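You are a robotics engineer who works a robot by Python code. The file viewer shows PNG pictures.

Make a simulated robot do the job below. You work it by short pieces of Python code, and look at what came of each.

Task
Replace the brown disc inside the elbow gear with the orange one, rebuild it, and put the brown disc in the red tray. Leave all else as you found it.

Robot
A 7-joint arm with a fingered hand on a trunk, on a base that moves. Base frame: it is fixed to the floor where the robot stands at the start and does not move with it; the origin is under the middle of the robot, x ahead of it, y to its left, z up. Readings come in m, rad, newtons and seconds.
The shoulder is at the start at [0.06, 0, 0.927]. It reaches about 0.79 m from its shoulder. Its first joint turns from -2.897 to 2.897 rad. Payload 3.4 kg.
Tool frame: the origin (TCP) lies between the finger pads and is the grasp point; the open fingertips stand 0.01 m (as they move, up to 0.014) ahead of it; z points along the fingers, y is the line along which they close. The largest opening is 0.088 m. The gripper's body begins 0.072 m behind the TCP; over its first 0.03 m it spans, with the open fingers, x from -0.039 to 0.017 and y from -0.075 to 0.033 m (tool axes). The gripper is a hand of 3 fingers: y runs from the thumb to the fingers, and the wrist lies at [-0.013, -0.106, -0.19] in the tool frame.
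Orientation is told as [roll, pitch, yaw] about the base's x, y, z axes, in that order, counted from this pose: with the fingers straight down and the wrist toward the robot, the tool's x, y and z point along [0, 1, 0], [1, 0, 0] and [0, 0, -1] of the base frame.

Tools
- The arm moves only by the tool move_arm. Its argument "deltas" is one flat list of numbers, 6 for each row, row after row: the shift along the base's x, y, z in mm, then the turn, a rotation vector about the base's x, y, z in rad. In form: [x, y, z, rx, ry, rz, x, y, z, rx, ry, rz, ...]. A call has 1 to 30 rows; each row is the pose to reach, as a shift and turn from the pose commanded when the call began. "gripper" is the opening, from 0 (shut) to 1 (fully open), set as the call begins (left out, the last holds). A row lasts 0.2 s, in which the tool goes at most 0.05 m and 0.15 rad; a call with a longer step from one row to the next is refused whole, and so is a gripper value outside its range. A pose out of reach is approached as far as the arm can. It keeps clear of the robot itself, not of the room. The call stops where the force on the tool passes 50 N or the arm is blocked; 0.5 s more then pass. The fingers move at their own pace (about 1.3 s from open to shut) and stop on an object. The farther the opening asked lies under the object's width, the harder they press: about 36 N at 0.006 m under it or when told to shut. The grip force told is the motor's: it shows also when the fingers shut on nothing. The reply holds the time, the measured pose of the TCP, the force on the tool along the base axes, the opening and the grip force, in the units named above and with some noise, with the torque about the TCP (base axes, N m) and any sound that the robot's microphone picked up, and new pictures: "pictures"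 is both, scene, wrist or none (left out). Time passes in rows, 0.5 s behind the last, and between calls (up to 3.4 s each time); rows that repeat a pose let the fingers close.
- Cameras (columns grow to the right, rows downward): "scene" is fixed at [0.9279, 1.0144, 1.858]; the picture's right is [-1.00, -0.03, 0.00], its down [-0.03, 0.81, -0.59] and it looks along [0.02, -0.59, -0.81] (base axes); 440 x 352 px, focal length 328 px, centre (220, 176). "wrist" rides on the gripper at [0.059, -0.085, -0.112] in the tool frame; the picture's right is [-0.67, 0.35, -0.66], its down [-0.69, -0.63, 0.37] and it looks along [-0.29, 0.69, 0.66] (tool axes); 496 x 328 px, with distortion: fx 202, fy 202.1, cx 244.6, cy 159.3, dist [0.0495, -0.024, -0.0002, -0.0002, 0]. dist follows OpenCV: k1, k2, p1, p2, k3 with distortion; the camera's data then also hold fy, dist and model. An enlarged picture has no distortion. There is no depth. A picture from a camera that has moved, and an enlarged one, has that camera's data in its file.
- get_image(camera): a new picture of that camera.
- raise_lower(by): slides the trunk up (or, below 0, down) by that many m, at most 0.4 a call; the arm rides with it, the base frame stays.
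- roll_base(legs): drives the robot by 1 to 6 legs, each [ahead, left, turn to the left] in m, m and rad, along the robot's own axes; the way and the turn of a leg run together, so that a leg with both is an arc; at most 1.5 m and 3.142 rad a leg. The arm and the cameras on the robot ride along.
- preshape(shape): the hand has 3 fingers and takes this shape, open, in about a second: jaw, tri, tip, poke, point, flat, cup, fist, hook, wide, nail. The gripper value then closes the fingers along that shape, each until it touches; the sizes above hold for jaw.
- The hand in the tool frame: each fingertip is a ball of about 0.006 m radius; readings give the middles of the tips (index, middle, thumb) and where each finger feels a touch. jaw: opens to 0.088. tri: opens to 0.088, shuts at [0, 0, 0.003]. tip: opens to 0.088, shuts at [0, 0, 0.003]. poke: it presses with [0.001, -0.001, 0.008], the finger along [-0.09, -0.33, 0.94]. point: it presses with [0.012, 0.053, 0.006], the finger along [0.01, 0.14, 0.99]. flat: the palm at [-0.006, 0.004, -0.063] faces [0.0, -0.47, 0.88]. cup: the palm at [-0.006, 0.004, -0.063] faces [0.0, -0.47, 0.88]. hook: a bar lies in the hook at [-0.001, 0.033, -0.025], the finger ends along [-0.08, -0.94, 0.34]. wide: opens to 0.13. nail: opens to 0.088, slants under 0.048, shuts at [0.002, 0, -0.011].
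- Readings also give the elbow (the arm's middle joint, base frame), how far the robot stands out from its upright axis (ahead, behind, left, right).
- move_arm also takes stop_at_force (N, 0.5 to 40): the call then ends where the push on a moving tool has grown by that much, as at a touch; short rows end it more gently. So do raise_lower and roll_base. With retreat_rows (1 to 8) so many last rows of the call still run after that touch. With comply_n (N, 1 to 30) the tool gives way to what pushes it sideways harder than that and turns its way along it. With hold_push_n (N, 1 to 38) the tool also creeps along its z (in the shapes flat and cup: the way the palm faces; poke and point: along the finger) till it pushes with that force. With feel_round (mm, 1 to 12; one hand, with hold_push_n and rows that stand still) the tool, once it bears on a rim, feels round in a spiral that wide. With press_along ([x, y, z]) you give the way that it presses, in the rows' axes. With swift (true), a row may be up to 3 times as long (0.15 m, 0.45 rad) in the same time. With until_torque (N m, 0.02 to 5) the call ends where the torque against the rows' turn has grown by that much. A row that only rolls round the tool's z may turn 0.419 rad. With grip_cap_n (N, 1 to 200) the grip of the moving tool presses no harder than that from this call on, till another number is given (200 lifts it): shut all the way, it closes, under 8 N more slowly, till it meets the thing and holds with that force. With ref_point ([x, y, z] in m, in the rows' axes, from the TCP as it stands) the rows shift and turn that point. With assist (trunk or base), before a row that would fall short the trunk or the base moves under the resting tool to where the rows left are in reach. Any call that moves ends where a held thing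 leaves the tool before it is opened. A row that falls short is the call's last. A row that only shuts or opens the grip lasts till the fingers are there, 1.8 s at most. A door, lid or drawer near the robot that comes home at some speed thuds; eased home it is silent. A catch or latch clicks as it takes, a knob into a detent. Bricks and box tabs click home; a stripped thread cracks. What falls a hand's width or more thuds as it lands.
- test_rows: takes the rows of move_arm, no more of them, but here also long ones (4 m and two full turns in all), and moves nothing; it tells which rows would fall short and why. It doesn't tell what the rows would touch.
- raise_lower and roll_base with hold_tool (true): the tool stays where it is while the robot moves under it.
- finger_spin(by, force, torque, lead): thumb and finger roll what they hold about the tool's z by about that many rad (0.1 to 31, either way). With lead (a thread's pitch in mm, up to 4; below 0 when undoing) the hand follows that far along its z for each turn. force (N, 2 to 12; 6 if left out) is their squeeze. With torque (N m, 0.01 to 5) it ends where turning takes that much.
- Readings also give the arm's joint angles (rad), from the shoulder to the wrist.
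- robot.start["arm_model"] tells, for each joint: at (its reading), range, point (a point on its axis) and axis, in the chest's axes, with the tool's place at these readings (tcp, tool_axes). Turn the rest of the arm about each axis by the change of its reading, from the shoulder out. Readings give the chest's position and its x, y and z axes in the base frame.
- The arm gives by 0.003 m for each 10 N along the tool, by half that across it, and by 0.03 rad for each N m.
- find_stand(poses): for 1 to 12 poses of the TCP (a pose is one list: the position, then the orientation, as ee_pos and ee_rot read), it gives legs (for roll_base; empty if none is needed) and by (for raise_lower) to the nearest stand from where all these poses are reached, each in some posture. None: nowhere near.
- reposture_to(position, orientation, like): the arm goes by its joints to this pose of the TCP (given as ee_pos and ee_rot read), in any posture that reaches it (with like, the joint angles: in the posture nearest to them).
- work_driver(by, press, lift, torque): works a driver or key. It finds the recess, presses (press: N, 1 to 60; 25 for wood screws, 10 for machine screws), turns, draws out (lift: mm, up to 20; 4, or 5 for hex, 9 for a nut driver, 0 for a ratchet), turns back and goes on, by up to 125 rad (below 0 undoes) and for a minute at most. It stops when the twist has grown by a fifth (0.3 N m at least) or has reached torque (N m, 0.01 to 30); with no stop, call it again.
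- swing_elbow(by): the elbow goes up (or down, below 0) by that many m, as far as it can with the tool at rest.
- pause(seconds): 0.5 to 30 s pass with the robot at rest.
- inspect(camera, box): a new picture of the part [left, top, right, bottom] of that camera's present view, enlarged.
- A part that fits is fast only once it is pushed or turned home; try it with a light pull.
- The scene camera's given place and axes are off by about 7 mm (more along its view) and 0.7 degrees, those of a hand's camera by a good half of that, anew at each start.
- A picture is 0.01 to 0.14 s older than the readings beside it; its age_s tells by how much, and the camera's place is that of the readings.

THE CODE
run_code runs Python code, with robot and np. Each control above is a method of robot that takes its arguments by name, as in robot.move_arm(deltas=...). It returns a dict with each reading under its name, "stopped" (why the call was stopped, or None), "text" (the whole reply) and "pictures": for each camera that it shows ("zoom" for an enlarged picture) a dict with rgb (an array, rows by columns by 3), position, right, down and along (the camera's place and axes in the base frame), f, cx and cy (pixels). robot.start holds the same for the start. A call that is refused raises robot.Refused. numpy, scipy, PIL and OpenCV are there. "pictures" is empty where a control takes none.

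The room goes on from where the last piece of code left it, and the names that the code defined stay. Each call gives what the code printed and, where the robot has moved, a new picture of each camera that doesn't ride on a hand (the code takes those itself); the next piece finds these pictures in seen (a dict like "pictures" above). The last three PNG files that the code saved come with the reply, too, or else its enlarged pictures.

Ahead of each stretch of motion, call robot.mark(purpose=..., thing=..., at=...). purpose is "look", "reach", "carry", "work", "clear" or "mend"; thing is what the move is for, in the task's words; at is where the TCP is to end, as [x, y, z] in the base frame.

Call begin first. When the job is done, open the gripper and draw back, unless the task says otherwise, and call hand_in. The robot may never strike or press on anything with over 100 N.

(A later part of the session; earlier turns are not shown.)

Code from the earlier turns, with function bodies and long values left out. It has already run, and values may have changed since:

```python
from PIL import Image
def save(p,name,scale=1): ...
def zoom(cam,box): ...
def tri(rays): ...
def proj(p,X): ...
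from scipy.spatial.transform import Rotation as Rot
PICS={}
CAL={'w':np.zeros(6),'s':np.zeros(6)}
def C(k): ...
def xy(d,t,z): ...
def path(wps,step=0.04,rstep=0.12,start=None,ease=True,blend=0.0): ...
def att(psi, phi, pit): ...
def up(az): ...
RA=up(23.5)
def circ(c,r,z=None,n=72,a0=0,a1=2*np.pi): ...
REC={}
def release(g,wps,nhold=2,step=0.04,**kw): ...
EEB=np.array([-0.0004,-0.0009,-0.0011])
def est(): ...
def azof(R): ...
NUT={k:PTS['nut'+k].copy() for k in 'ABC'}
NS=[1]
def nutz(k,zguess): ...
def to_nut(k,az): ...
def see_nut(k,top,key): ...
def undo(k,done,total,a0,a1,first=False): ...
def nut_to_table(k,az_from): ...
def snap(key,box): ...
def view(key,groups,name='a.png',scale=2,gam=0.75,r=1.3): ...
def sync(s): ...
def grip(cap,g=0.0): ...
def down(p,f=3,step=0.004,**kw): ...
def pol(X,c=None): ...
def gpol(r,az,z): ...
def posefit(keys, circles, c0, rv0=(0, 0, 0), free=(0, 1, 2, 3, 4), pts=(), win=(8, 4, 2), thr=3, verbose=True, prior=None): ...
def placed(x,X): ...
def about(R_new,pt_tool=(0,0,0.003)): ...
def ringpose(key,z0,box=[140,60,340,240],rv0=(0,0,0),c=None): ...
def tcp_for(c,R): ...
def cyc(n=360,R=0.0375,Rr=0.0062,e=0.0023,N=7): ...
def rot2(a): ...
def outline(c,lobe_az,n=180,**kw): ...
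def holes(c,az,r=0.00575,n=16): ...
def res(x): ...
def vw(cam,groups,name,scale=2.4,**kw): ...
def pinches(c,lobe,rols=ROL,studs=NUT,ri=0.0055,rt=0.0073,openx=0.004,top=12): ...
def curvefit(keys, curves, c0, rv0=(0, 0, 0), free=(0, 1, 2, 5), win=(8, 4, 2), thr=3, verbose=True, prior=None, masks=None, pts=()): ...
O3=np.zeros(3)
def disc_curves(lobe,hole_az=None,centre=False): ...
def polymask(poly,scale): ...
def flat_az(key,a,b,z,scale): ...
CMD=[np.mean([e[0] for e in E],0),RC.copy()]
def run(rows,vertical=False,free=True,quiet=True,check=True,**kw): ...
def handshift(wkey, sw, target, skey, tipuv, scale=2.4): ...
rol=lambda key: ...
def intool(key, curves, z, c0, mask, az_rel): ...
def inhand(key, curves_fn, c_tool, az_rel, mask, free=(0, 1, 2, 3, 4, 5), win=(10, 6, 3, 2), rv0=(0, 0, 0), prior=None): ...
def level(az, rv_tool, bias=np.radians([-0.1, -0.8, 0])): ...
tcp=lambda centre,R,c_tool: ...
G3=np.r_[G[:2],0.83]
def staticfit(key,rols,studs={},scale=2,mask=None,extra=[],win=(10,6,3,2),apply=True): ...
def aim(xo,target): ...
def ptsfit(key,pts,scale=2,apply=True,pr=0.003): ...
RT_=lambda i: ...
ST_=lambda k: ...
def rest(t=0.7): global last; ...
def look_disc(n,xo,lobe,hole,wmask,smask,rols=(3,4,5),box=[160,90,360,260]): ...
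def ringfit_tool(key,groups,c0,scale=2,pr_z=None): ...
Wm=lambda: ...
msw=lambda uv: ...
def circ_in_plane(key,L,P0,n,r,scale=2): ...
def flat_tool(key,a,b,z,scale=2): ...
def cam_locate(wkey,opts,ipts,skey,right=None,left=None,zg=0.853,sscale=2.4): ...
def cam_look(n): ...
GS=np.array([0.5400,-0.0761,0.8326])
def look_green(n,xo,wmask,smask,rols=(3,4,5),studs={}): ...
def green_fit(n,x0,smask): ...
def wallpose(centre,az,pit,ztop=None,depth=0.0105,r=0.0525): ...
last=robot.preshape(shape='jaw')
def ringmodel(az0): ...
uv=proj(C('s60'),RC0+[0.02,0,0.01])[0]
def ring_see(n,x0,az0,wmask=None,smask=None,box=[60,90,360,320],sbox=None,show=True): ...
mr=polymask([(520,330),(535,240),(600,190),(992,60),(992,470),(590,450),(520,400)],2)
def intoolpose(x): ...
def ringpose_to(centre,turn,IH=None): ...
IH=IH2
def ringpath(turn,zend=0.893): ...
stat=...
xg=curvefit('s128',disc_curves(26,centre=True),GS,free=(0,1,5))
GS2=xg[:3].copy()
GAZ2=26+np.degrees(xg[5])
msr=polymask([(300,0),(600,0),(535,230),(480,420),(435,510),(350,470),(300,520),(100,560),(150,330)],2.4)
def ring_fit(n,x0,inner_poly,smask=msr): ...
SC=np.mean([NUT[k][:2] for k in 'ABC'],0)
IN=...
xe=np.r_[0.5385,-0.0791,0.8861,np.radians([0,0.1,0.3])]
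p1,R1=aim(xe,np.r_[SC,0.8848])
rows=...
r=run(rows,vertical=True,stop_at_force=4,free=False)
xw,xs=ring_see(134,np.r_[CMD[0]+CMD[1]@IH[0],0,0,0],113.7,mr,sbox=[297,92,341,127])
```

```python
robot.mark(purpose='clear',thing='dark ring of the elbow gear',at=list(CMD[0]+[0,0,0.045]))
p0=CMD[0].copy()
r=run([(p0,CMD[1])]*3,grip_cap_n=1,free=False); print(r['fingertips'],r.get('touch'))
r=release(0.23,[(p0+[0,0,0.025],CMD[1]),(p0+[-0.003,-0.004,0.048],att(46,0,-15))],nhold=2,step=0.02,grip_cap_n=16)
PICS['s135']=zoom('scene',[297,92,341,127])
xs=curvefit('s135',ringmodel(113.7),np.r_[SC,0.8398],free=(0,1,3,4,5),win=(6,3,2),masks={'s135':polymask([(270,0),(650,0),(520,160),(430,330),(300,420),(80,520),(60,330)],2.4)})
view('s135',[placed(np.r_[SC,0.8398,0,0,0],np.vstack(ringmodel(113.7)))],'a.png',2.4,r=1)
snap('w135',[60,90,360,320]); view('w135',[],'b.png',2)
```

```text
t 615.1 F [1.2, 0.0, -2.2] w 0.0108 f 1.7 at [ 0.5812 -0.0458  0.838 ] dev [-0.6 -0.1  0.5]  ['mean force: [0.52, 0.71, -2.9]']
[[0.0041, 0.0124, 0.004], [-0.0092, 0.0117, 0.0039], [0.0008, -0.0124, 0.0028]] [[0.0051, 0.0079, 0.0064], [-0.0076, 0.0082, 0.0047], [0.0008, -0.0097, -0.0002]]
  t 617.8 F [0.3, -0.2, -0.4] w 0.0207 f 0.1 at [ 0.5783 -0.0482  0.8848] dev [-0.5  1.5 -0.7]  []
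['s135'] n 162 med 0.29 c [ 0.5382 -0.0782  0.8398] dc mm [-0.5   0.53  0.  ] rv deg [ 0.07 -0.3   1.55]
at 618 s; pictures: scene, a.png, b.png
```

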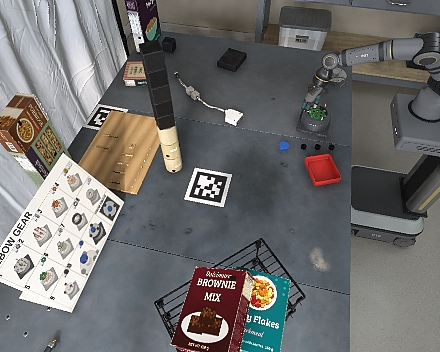

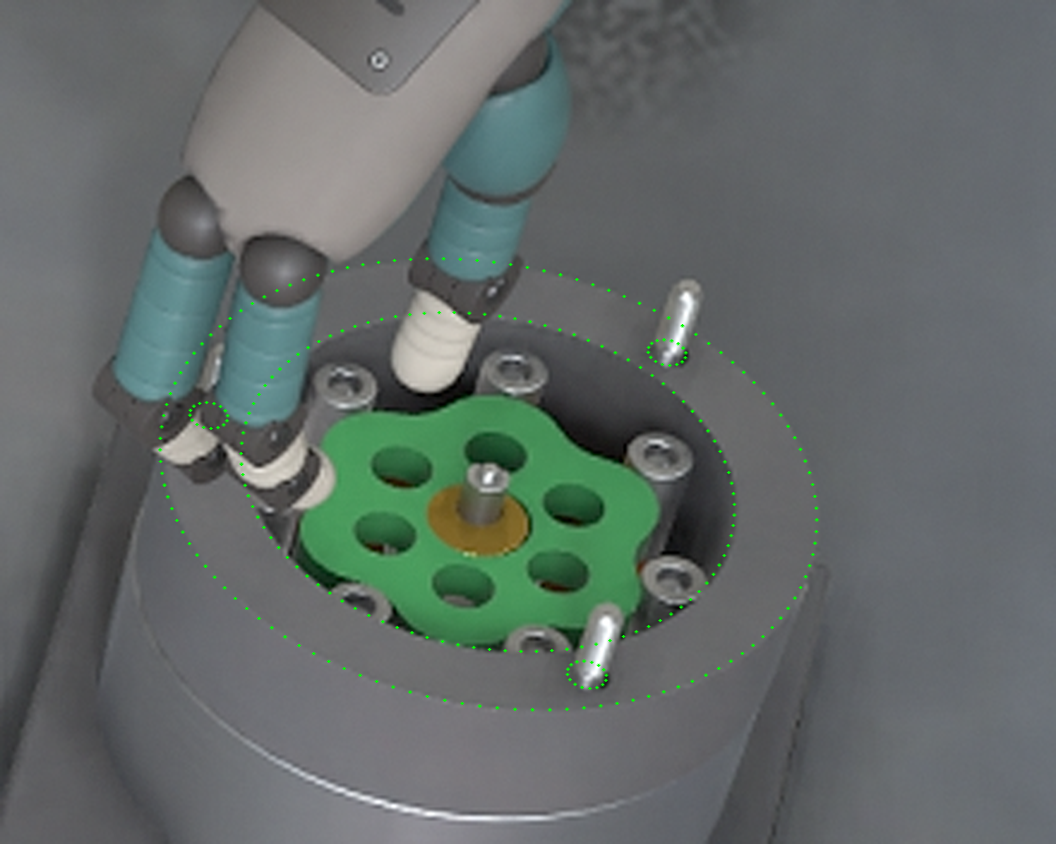

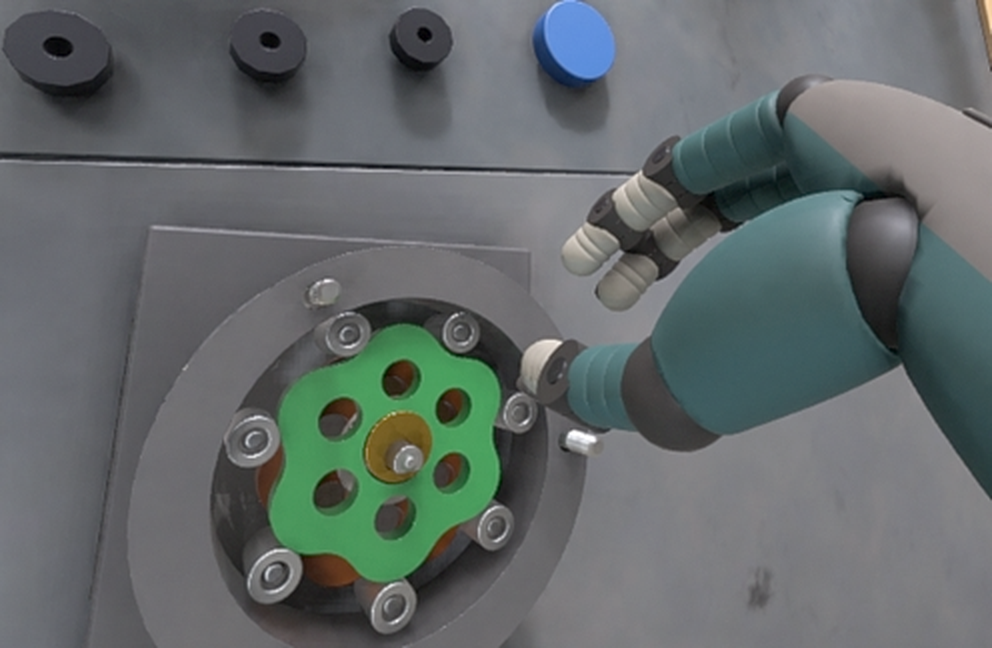

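```python
ht=REC['hub_table'].copy(); print(ht,REC['hub_grasp'])
uv=proj(C('s60'),np.r_[ht[:2],0.795])[0]
PICS['s136']=zoom('scene',[int(uv[0]-16),int(uv[1]-13),int(uv[0]+16),int(uv[1]+13)])
def lidmodel(az0): return [circ(O3,0.0599,n=120)]+[circ(xy(0.0519*np.cos(np.radians(az0+120*k)),0.0519*np.sin(np.radians(az0+120*k)),0),0.0032,n=16) for k in range(3)]
hc=ht+RA@[-0.002,0,0]; lz=0.8441-0.002-(0.8585-0.8068)
view('s136',[placed(np.r_[hc[:2],lz,0,0,0],np.vstack(lidmodel(113.7))),circ(np.r_[hc[:2],0.8108],0.0178,n=40)],'a.png',2.4,r=1)
for k in ('w47','w48'): print(k,PICS[k]['rgb'].shape)
view('w47',[],'b.png',2); view('w48',[],'c.png',2)
print([k for k in PICS if k[0] in 'ws' and k[1:3].isdigit() and 40<=int(k[1:3])<=52 and len(k)<=4])
```

```text
[array([ 0.3916, -0.4107,  0.8068]), array([[-0.2097,  0.9778, -0.0002],
       [ 0.9778,  0.2097, -0.0001],
       [-0.    , -0.0002, -1.    ]])] [array([ 0.5377, -0.0771,  0.8585]), array([[-0.2093,  0.9779, -0.0005],
       [ 0.9779,  0.2093, -0.0003],
       [-0.0002, -0.0005, -1.    ]])]
Traceback (most recent call last):
  File "code203", line 2, in <module>
    uv=proj(C('s60'),np.r_[ht[:2],0.795])[0]
                     ~~~~~^^^^^^^^^^^^^^
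ValueError: setting an array element with a sequence. The requested array has an inhomogeneous shape after 2 dimensions. The detected shape was (2, 3) + inhomogeneous part.
at 618 s; pictures: none, as the robot has not moved
```

```python
ht=REC['hub_table'][0].copy()
uv=proj(C('s60'),np.r_[ht[:2],0.795])[0]
PICS['s136']=zoom('scene',[int(uv[0]-16),int(uv[1]-13),int(uv[0]+16),int(uv[1]+13)])
def lidmodel(az0): return [circ(O3,0.0599,n=120)]+[circ(xy(0.0519*np.cos(np.radians(az0+120*k)),0.0519*np.sin(np.radians(az0+120*k)),0),0.0032,n=16) for k in range(3)]
hc=ht+RA@[-0.002,0,0]; lz=0.8441-0.002-(0.8585-0.8068)
view('s136',[placed(np.r_[hc[:2],lz,0,0,0],np.vstack(lidmodel(113.7))),circ(np.r_[hc[:2],0.8108],0.0178,n=40)],'a.png',2.4,r=1)
view('w47',[],'b.png',2); view('w48',[],'c.png',2)
print([k for k in PICS if any(str(n) in k for n in range(40,53))])
```

```text
['w40', 'w41', 's_41', 'w42', 's_42', 'w43', 's_43', 'w44', 'w45', 'w46', 's_46', 'w47', 's_47', 's_48', 'w48', 'w49', 's_49', 'w50', 'w51', 'w52', 's_52']
at 618 s; pictures: a.png, b.png, c.png
```

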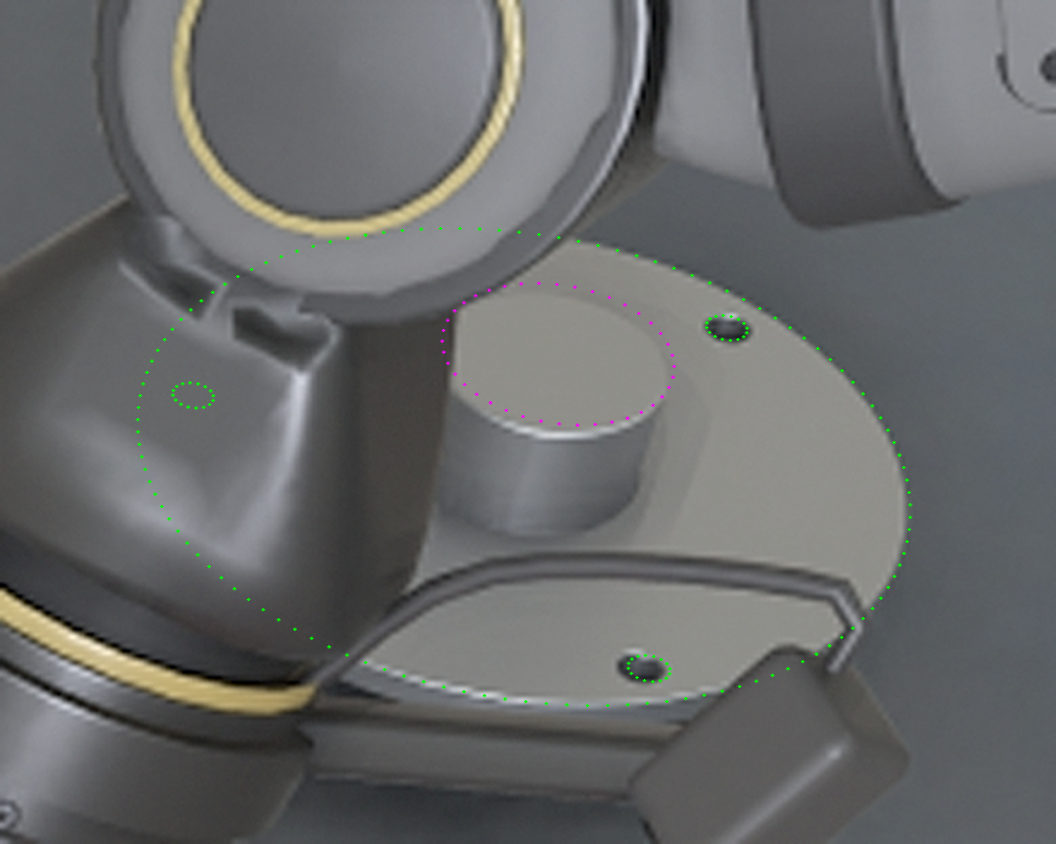

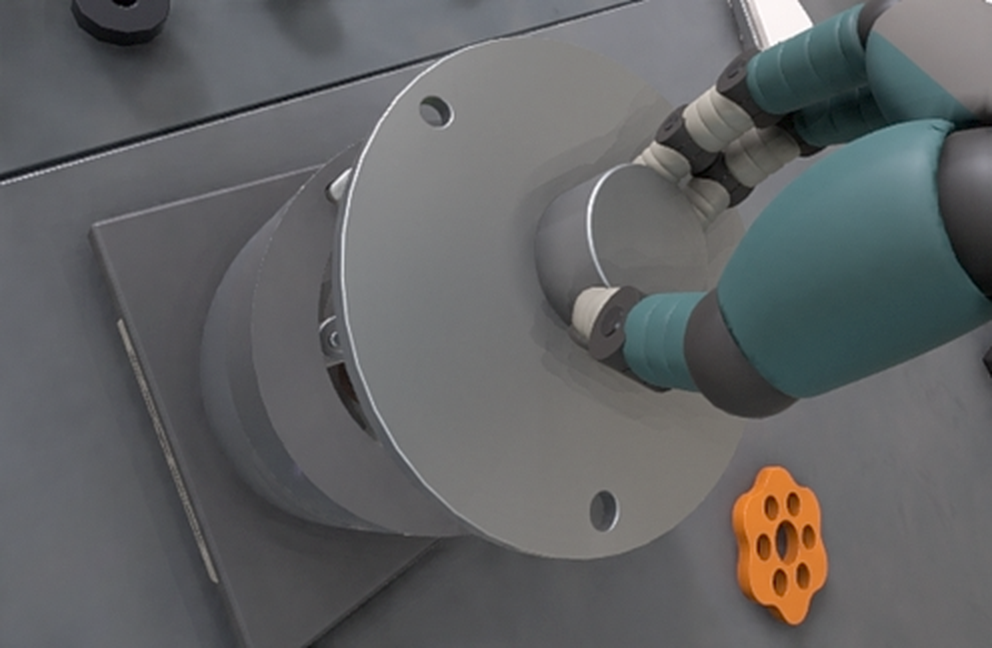

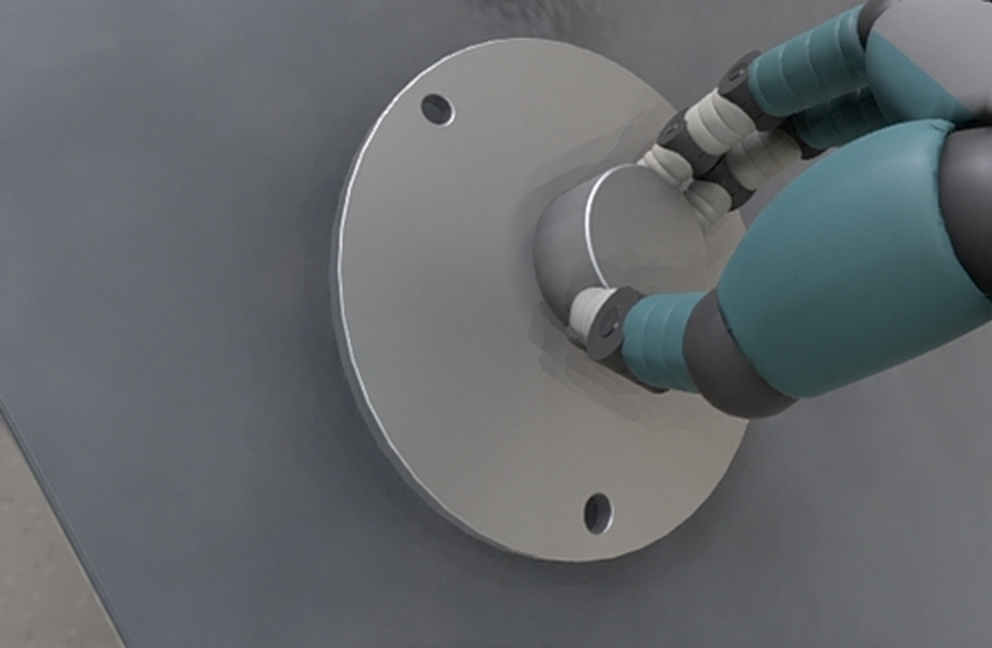

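```python
print(list(PICS.keys())[-20:])
print(last['text'])
r=robot.get_image(camera='scene'); Image.fromarray(r['pictures']['scene']['rgb']).resize((1320,1056),Image.LANCZOS).save('sc.png')
```

```text
['w126', 's126', 'w127', 's127', 's128', 'w129', 's129', 'w130', 's130', 'w131', 's131', 'w132', 's132', 'w133', 's133', 'w134', 's134', 's135', 'w135', 's136']
time: 617.8
ee_pos: [0.577, -0.0483, 0.8849]
ee_rot: [-0.002, 0.265, 0.603]
force: [0.3, -0.2, -0.4]
torque: [-0.01, 0.03, 0.02]
grip_width: 0.0207
finger_force: 0.1
shape: jaw
fingertips: [[0.005, 0.0164, 0.0026], [-0.0085, 0.0161, 0.0028], [0.0, -0.0173, 0.003]]
joint angles: [-0.653, 0.728, -0.735, 1.503, -2.225, -0.93, 1.951]
elbow: [0.2638, 0.0007, 1.2062]
joints allow a turn about the tool's z of: [0.873, -1.047]
trunk travel left (down, up): [-0.502, 0.088]
robot x, y, heading: [0.0247, -0.0588, -0.19]
stands out: [0.595, 0.261, 0.27, 0.266]
chest position: [0.0227, -0.052, 1.0284]
chest axes: [[0.9822, -0.1877, 0.0001], [0.1877, 0.9822, -0.0008], [0.0001, 0.0008, 1.0]]
stops so far: 1, the hardest at 76 N
at 618 s; pictures: sc.png
```

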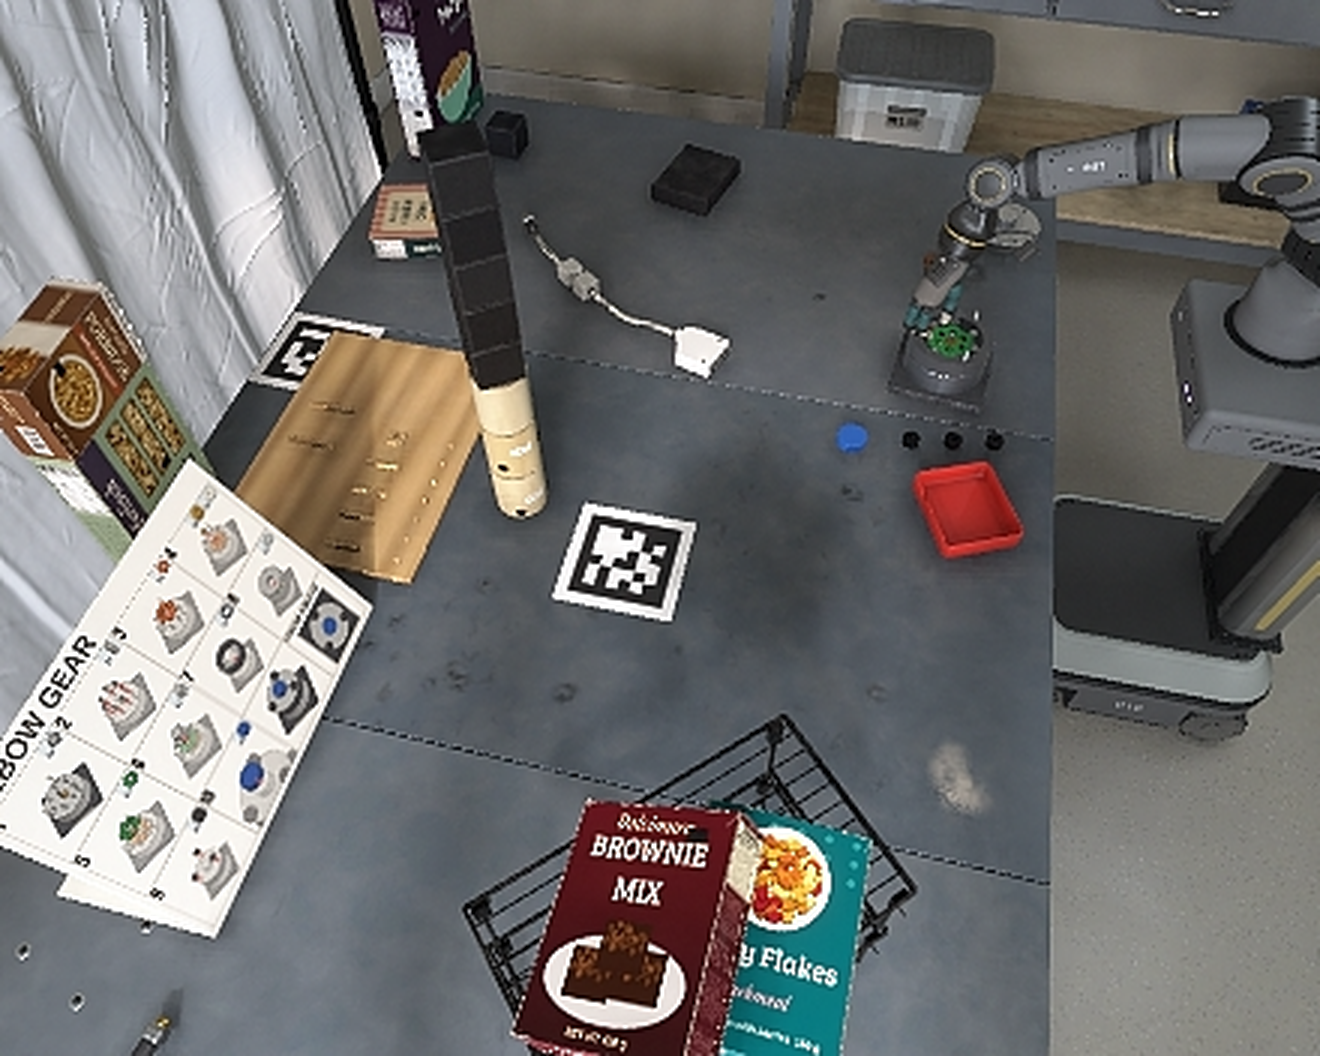

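```python
print(EEB, CAL, NS)
print([k for k in PICS.keys()])
save(PICS['w47'],'a.png',2); save(PICS['w48'],'b.png',2)
z=zoom('scene',[0,150,130,315]); save(z,'c.png',2.2)
```

```text
[-0.0004 -0.0009 -0.0011] {'w': array([-0.0025, -0.0004,  0.004 , -0.006 ,  0.0062,  0.0034]), 's': array([ 0.0037,  0.0004, -0.0098, -0.0063, -0.0087,  0.0042]), 'x': array([-0.0025, -0.0004,  0.004 , -0.006 ,  0.0062,  0.0034]), 'q': array([0., 0., 0., 0., 0., 0.])} [4]
['w0', 'w0_gear', 'w0_far', 'w1', 'w1_gear', 'w2', 'w2_far', 'w2_tray', 's_tag', 's_gear', 's_or', 's_r0', 's_r1', 's_r2', 's0', 'w3', 'w4', 'w5', 'w5_or', 's_h5', 'w5_tw', 'w6', 'w6_or', 's_h6', 'w7_or', 's_h7', 'w8_or', 's_h8', 's_h9', 'w10_or', 's_h10', 'w11', 's_h11', 'w11_f', 's_f11', 'w12', 's_f12', 'w13', 's_f13', 'w14', 's_f14', 'w15', 's_15', 's_16', 'w17', 's_17', 'w17_g', 'w17_n1', 'w17_n2', 'w18', 'w19', 'w20', 's_20', 'w21', 'w22', 'w23', 'w24', 's_24', 'w24_all', 'w24_g', 'w25', 's_25', 'w26', 'w27', 's_27', 's_28', 'w29', 'w30', 's_30', 's_n', 'w31', 's_31', 'w32', 's_32', 'w33', 'w34', 's_35', 'w35', 'w36', 'w37', 's_38', 'w38', 'w39', 's_39', 'w40', 'w41', 's_41', 'w42', 's_42', 'w43', 's_43', 'w44', 'w45', 'w46', 's_46', 'w47', 's_47', 's_48', 's_in0', 'w48', 'w49', 's_49', 'w50', 'w51', 'w52', 's_52', 'w53', 'w54', 'w55', 'w56', 's_56', 'w57', 's_57', 's_57b', 's_58', 'w58', 's_59', 's_59g', 'w59', 's60', 's61', 'w62', 's62', 'q_', 'w63', 's63', 'w64', 's64', 'w65', 's65', 'w66', 's66', 's67', 'w68', 'w69', 'w70', 's70', 'w71', 'w72', 's72', 'w73', 'w74', 'w75', 's76', 'w77', 's77', 'w78', 's78', 'w79', 'w80', 's80', 'w81', 'w82', 's82', 'w83', 's83', 'w84', 's84', 'w85', 's85', 'w86', 's86', 'w_t', 's86b', 'w87', 's87', 'w88', 's88', 'w89', 'w90', 's90', 'w91', 's91', 'w92', 'w93', 'w94', 's94', 'w95',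 's95', 'w96', 's96', 'w97', 's97', 'w98', 's98', 's99', 's100', 'w101', 's101', 'w102', 's102', 'w103', 's103', 'w104', 'w105', 's105', 'w106', 'w107', 's107', 'w108', 'w109', 's109', 's110', 's111', 'w112', 'w113', 'w114', 'w115', 'w116', 's116', 'w117', 'w118', 's118', 'w118b', 'w119', 's119', 'w119b', 'w120', 'w121', 'w122', 's122', 'w123', 'w124', 's124', 'w125', 's125', 'w126', 's126', 'w127', 's127', 's128', 'w129', 's129', 'w130', 's130', 'w131', 's131', 'w132', 's132', 'w133', 's133', 'w134', 's134', 's135', 'w135', 's136']
at 618 s; pictures: a.png, b.png, c.png
```

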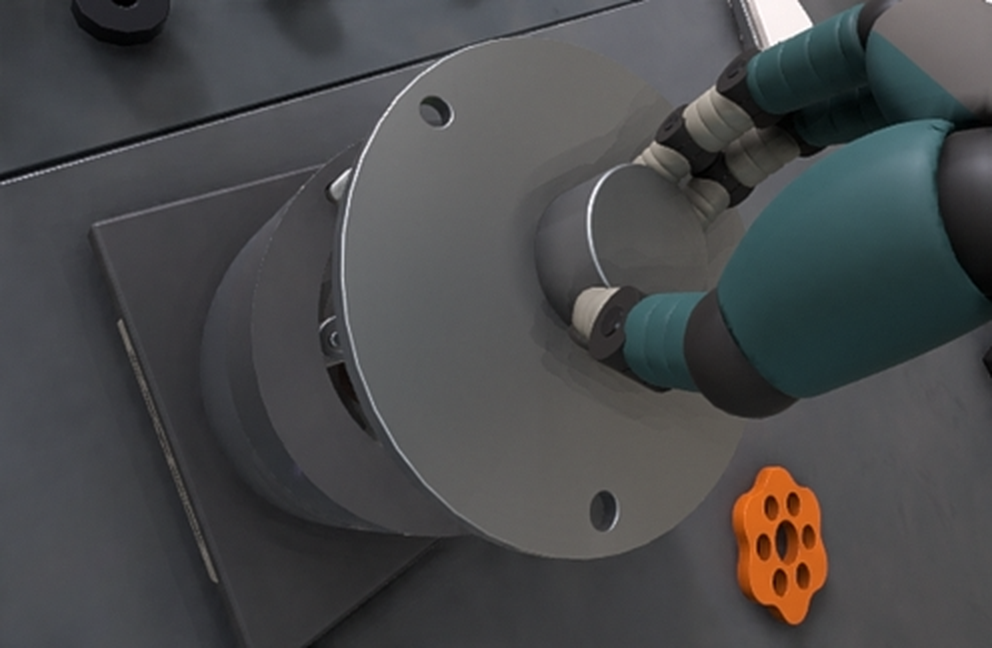

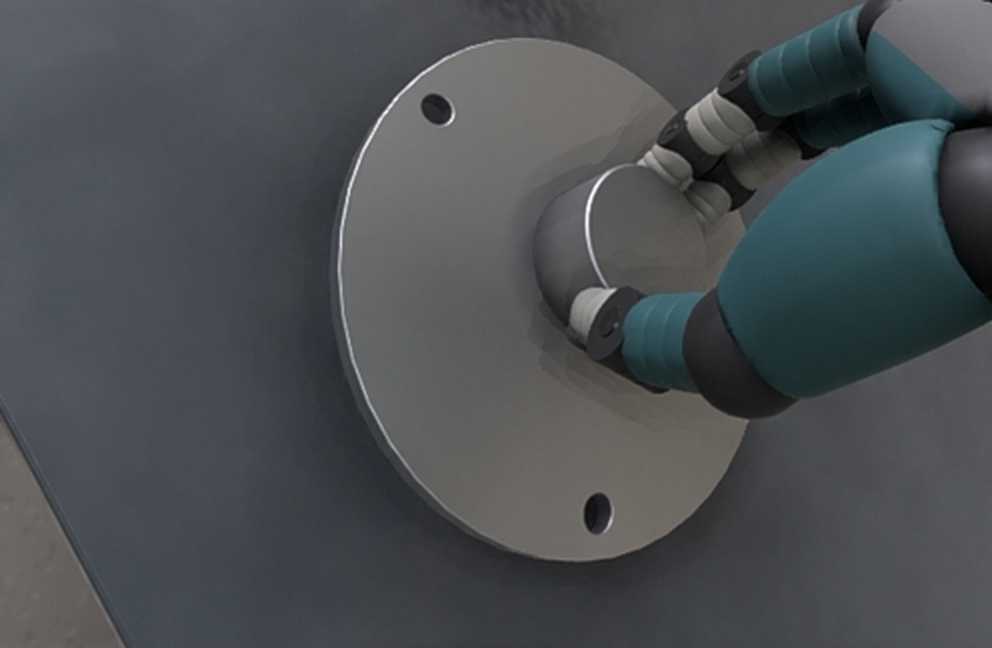

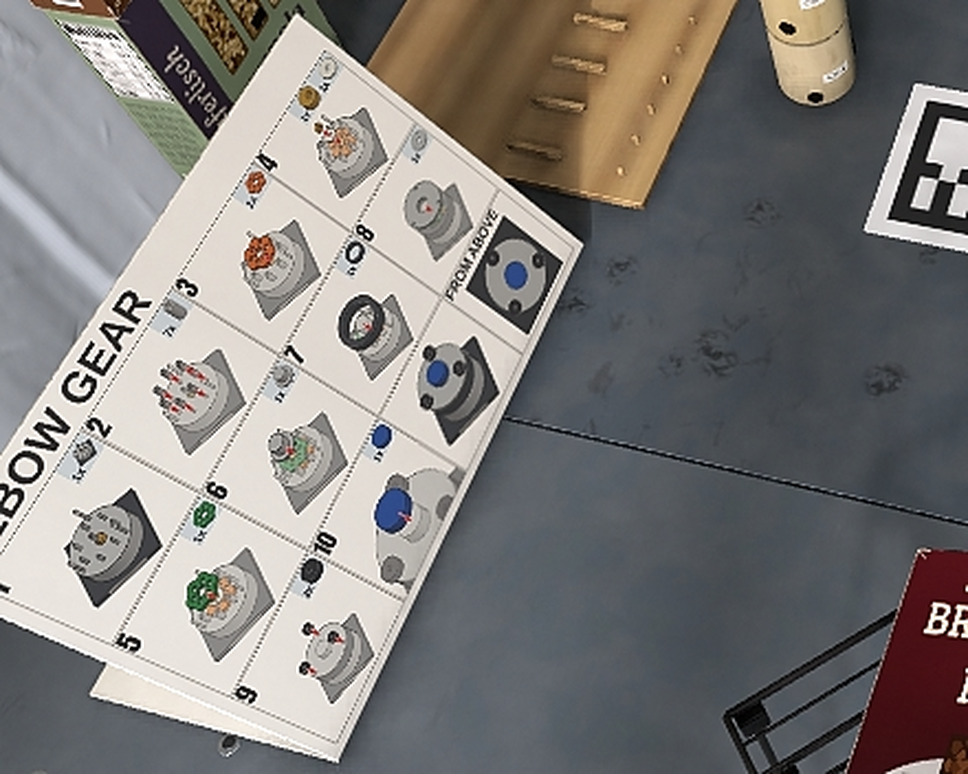

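```python
ph=REC['hub_table'][0].copy(); Rh=up(23.5)
robot.mark(purpose='reach',thing='output hub with the lid',at=[float(v) for v in ph])
wps=[(np.array([0.565,-0.085,0.905]),att(42,0,-12)),(np.r_[ph[:2]+[0.012,0.025],0.868],Rh),(np.r_[ph[:2],0.845],Rh),(np.r_[ph[:2],0.828],Rh)]
rows=path(wps,0.04); rows+=[rows[-1]]
print(len(rows)); run(rows,gripper=0.6)
print(last['text'])
snap('w137',[0,0,496,328]); PICS['s137']=zoom('scene',[310,55,360,95])
hc3=np.r_[hc[:2],0.7904]
view('w137',[np.vstack([hc3+c for c in lidmodel(113.7)]),circ(np.r_[hc[:2],0.8108],0.0178,n=40)],'a.png',2,r=1)
view('s137',[np.vstack([hc3+c for c in lidmodel(113.7)]),circ(np.r_[hc[:2],0.8108],0.0178,n=40)],'b.png',2,r=1)
```

```text
13
  t 621.2 F [-0.4, -0.3, -0.3] w 0.0515 f 0.1 at [ 0.3881 -0.4104  0.829 ] dev [-3.5  0.3  1. ]  []
time: 621.2
ee_pos: [0.387, -0.4112, 0.8293]
ee_rot: [0.001, 0.004, 0.215]
force: [-0.4, -0.3, -0.3]
torque: [-0.01, -0.01, 0.01]
grip_width: 0.0515
finger_force: 0.1
shape: jaw
fingertips: [[0.0053, 0.0316, 0.0031], [-0.0082, 0.0323, 0.0031], [0.0004, -0.0337, 0.0034]]
joint angles: [0.316, 0.827, -0.742, 1.676, -1.758, -1.147, 1.028]
elbow: [0.2529, -0.1837, 1.1855]
joints allow a turn about the tool's z of: [1.222, -4.887]
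trunk travel left (down, up): [-0.502, 0.088]
robot x, y, heading: [0.0247, -0.0588, -0.19]
stands out: [0.487, 0.261, 0.269, 0.386]
chest position: [0.0225, -0.0527, 1.0284]
chest axes: [[0.9822, -0.1878, 0.0002], [0.1878, 0.9822, 0.0], [-0.0002, 0.0, 1.0]]
stops so far: 1, the hardest at 76 N
at 621 s; pictures: scene, a.png, b.png
```

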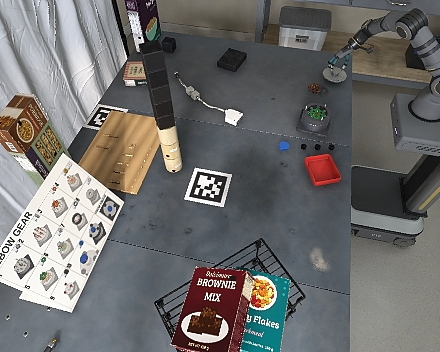

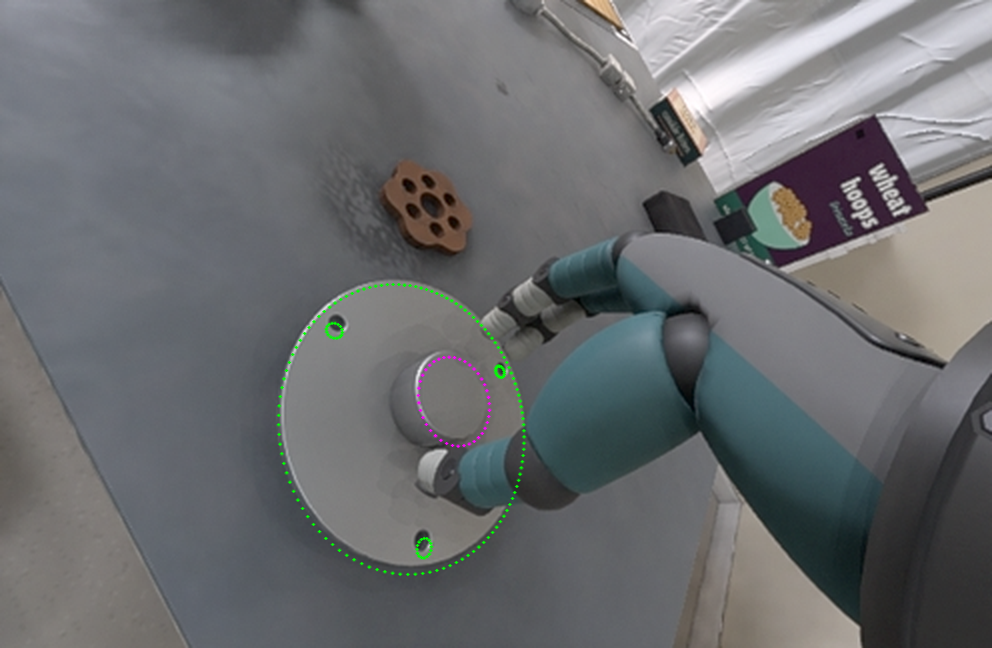

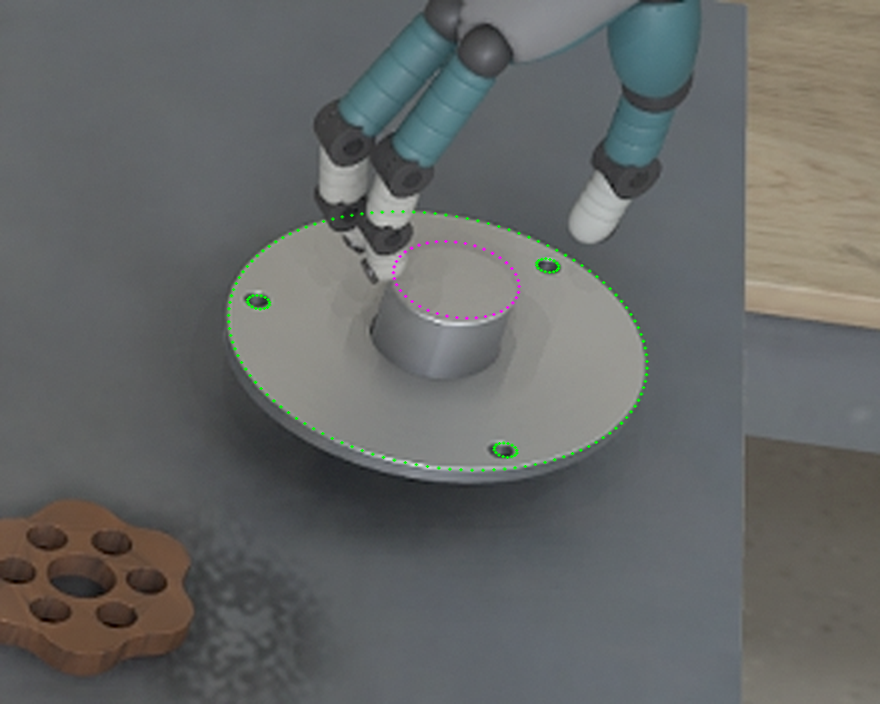

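```python
rest(0.6); print(est(),CMD[0])
snap('w137',[0,0,496,328]); PICS['s137']=zoom('scene',[310,55,360,95])
m=polymask([(470,300),(560,230),(992,200),(992,648),(520,648),(500,520),(410,500),(410,440),(505,430),(520,380),(480,345)],2)
x=curvefit('w137',lidmodel(113.7),hc3,free=(0,1,2,5),win=(8,5,3,2),masks={'w137':m})
x2=curvefit('s137',lidmodel(113.7),hc3,free=(0,1,5),win=(4,3,2),masks={'s137':polymask([(310,190),(430,190),(430,260),(310,260)],2)})
view('w137',[np.vstack([placed(x,c) for c in lidmodel(113.7)]),circ(x[:3]+[0,0,0.0204],0.0178,n=40)],'a.png',2,r=1)
print('lid in tool',CMD[1].T@(x[:3]-CMD[0]))
```

```text
(array([ 0.3882, -0.4103,  0.829 ]), array([[-0.2134,  0.977 , -0.0029],
       [ 0.977 ,  0.2134, -0.0003],
       [ 0.0003, -0.0029, -1.    ]])) [ 0.3908 -0.4106  0.8282]
['w137'] n 133 med 0.23 c [ 0.3939 -0.4109  0.7904] dc mm [ 1.86  1.75 -0.01] rv deg [ 0.    0.   -1.22]
['s137'] n 155 med 0.26 c [ 0.3927 -0.4124  0.7904] dc mm [0.59 0.21 0.  ] rv deg [ 0.    0.   -1.03]
lid in tool [-0.001   0.003   0.0378]
at 622 s; pictures: scene, a.png
```

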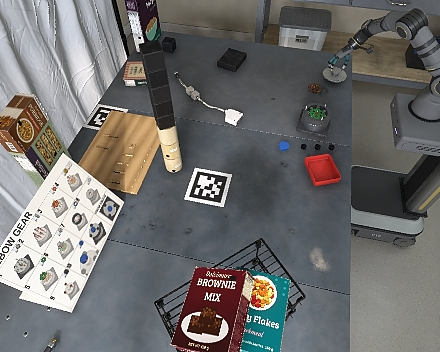

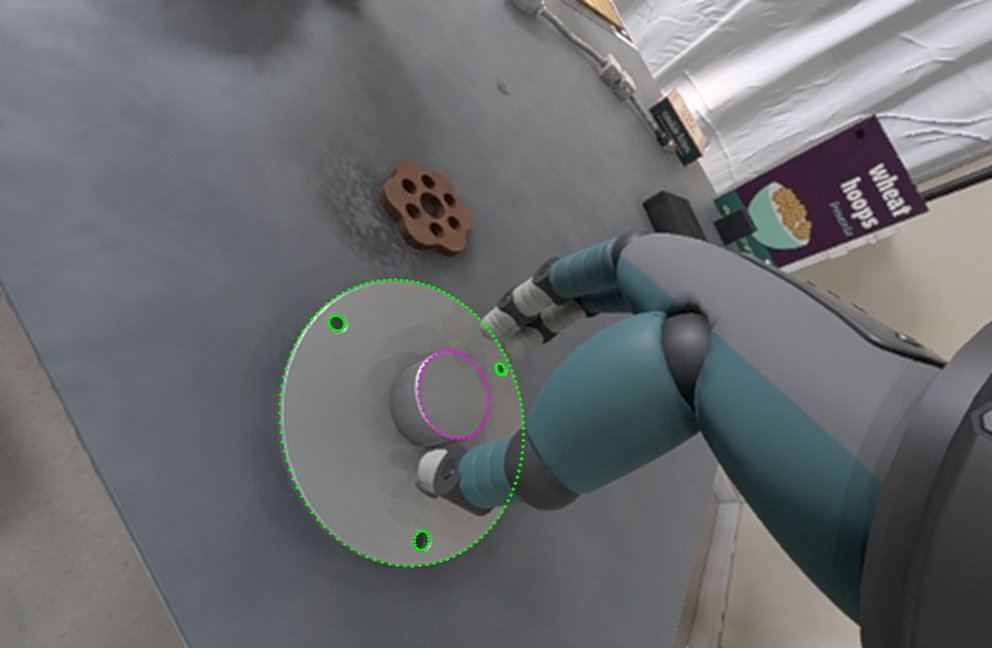

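```python
mL=polymask([(630,150),(700,60),(992,0),(992,420),(750,430),(640,400),(560,340),(560,285),(700,280),(715,235),(680,200)],2)
for k in ['w47','w48']:
    c,rv,xx=inhand(k,lidmodel(113.7-23.5),(-0.002,0,0.0164),113.7-23.5,mL)
    view('w_t',[np.vstack([placed(xx,c_) for c_ in lidmodel(113.7-23.5)])],'a.png' if k=='w47' else 'b.png',2,r=1)
for k in ['w45','w46']:
    print(k,PICS[k]['rgb'].shape)
save(PICS['w46'],'c.png',2)
```

```text
w47 centre in tool mm [-0.17  0.94 15.49] rot about tool axes deg [1.44 0.7  0.16] az of holes rel. hand 90.04
w48 centre in tool mm [-0.05  0.55 15.27] rot about tool axes deg [1.14 0.28 1.48] az of holes rel. hand 88.72
w45 (324, 496, 3)
w46 (324, 496, 3)
at 622 s; pictures: a.png, b.png, c.png
```

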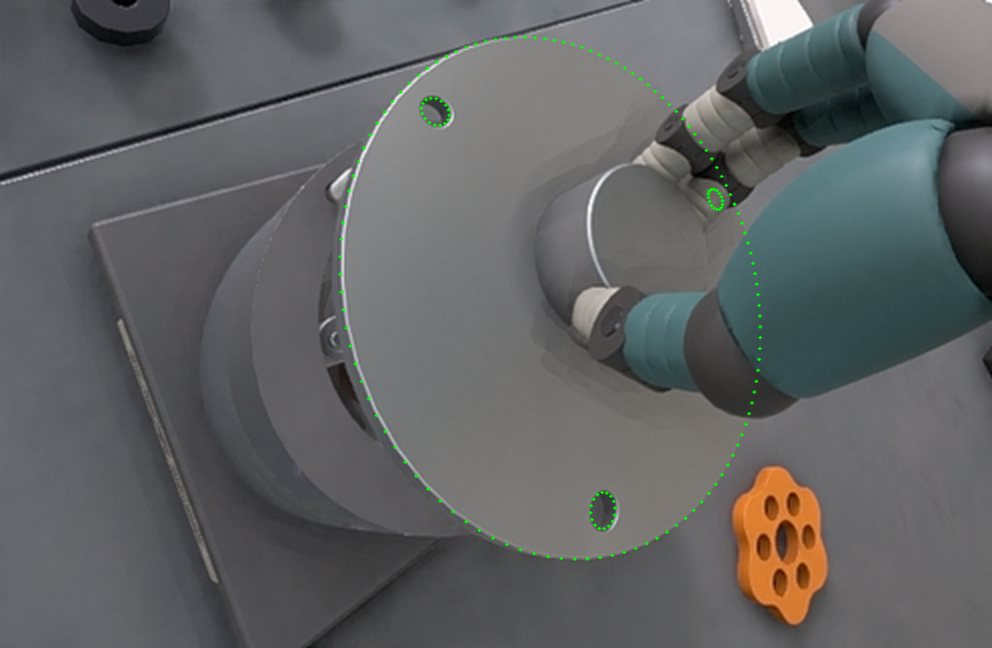

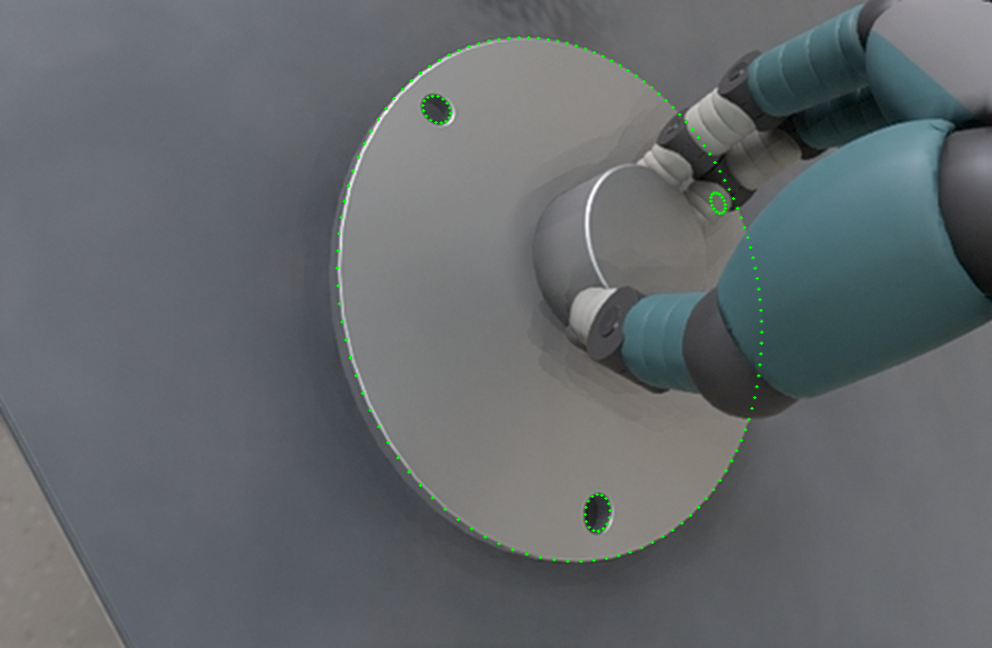

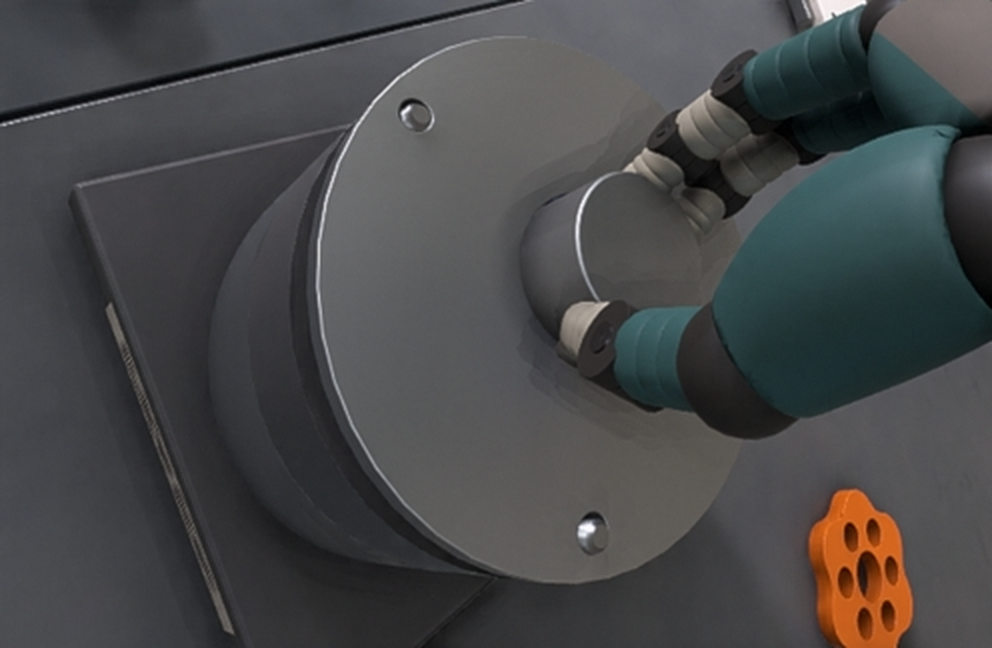

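```python
R=CMD[1].copy(); pg=x[:3]-R@np.array([-0.0007,0.001,0.0153]); print(pg)
rows=path([(np.r_[pg[:2],pg[2]+0.012],R),(pg,R)],0.006,ease=False); rows+=[rows[-1]]
run(rows,stop_at_force=5,vertical=True,free=False)
snap('w138',[0,0,496,328])
c,rv,xx=inhand('w138',lidmodel(112.6-23.5),(-0.0007,0.001,0.0153),112.6-23.5,mL)
view('w_t',[np.vstack([placed(xx,c_) for c_ in lidmodel(112.6-23.5)])],'a.png',2,r=1)
```

```text
[ 0.3928 -0.4104  0.8057]
  t 623.2 F [0.2, 0.0, 0.5] w 0.0515 f 0.1 at [ 0.392  -0.4108  0.8051] dev [-0.9 -0.3 -0.6]  []
w138 centre in tool mm [-0.07 -0.42 15.26] rot about tool axes deg [ 0.02 -0.13  0.25] az of holes rel. hand 88.85
at 623 s; pictures: scene, a.png
```

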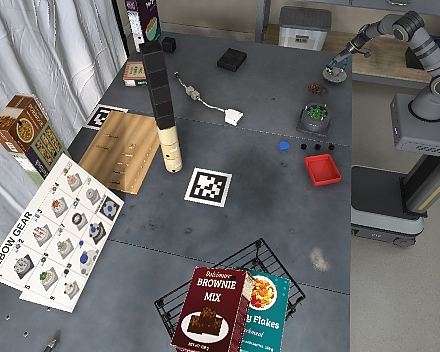

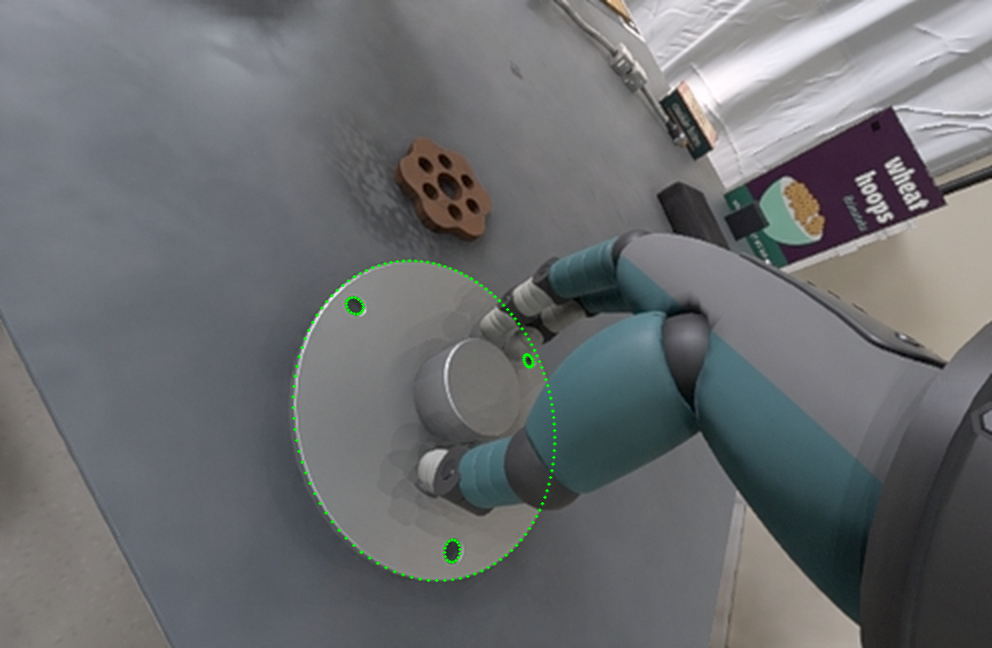

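```python
grip(16)
WB=[110,110,330,300]
snap('w139',WB)
mL2=None
robot.mark(purpose='carry',thing='output hub with the lid',at=[0.5387,-0.0785,0.8585])
p0=CMD[0].copy(); R=CMD[1].copy()
run([(p0+[0,0,dz],R) for dz in (0.003,0.009,0.018)],free=False)
print(last['text'])
snap('w140',WB); save(PICS['w139'],'a.png',2); save(PICS['w140'],'b.png',2)
PICS['s140']=zoom('scene',[310,55,360,95]); save(PICS['s140'],'c.png',2)
```

```text
t 624.9 F [-0.6, 1.4, -0.6] w 0.028 f 16.2 at [ 0.392  -0.4106  0.8047] dev [-0.8 -0.2 -0.9]  ['mean force: [0.02, 0.12, -0.12]']
    ['fingertips: [[0.0058, 0.0223, 0.0031], [-0.0098, 0.0186, 0.0035], [-0.0003, -0.021, 0.0022]]', 'touch: [[0.0046, 0.0177, 0.0027], [-0.0084, 0.0158, 0.0032], [0.0008, -0.017, 0.0019]]']
  t 626.0 F [-0.1, 0.0, -2.3] w 0.0264 f 16.0 at [ 0.3913 -0.4104  0.8248] dev [-1.5  0.   1.1]  []
time: 626.0
ee_pos: [0.391, -0.4115, 0.8244]
ee_rot: [0.001, 0.004, 0.215]
force: [-0.1, 0.0, -2.3]
torque: [-0.04, -0.03, 0.0]
grip_width: 0.0264
finger_force: 16.0
shape: jaw
fingertips: [[0.0058, 0.0223, 0.0031], [-0.0098, 0.0186, 0.0035], [-0.0003, -0.021, 0.0022]]
touch: [[0.0047, 0.017, 0.0028], [-0.0079, 0.0149, 0.0033], [0.0001, -0.0169, 0.0023]]
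joint angles: [0.319, 0.838, -0.733, 1.667, -1.751, -1.14, 1.03]
elbow: [0.2548, -0.1871, 1.1856]
joints allow a turn about the tool's z of: [1.222, -4.887]
trunk travel left (down, up): [-0.502, 0.088]
robot x, y, heading: [0.0247, -0.0588, -0.19]
stands out: [0.482, 0.261, 0.269, 0.385]
chest position: [0.0219, -0.0535, 1.0282]
chest axes: [[0.9822, -0.1877, 0.0001], [0.1877, 0.9822, 0.0001], [-0.0001, -0.0001, 1.0]]
stops so far: 1, the hardest at 76 N
at 626 s; pictures: scene, a.png, b.png, c.png
```

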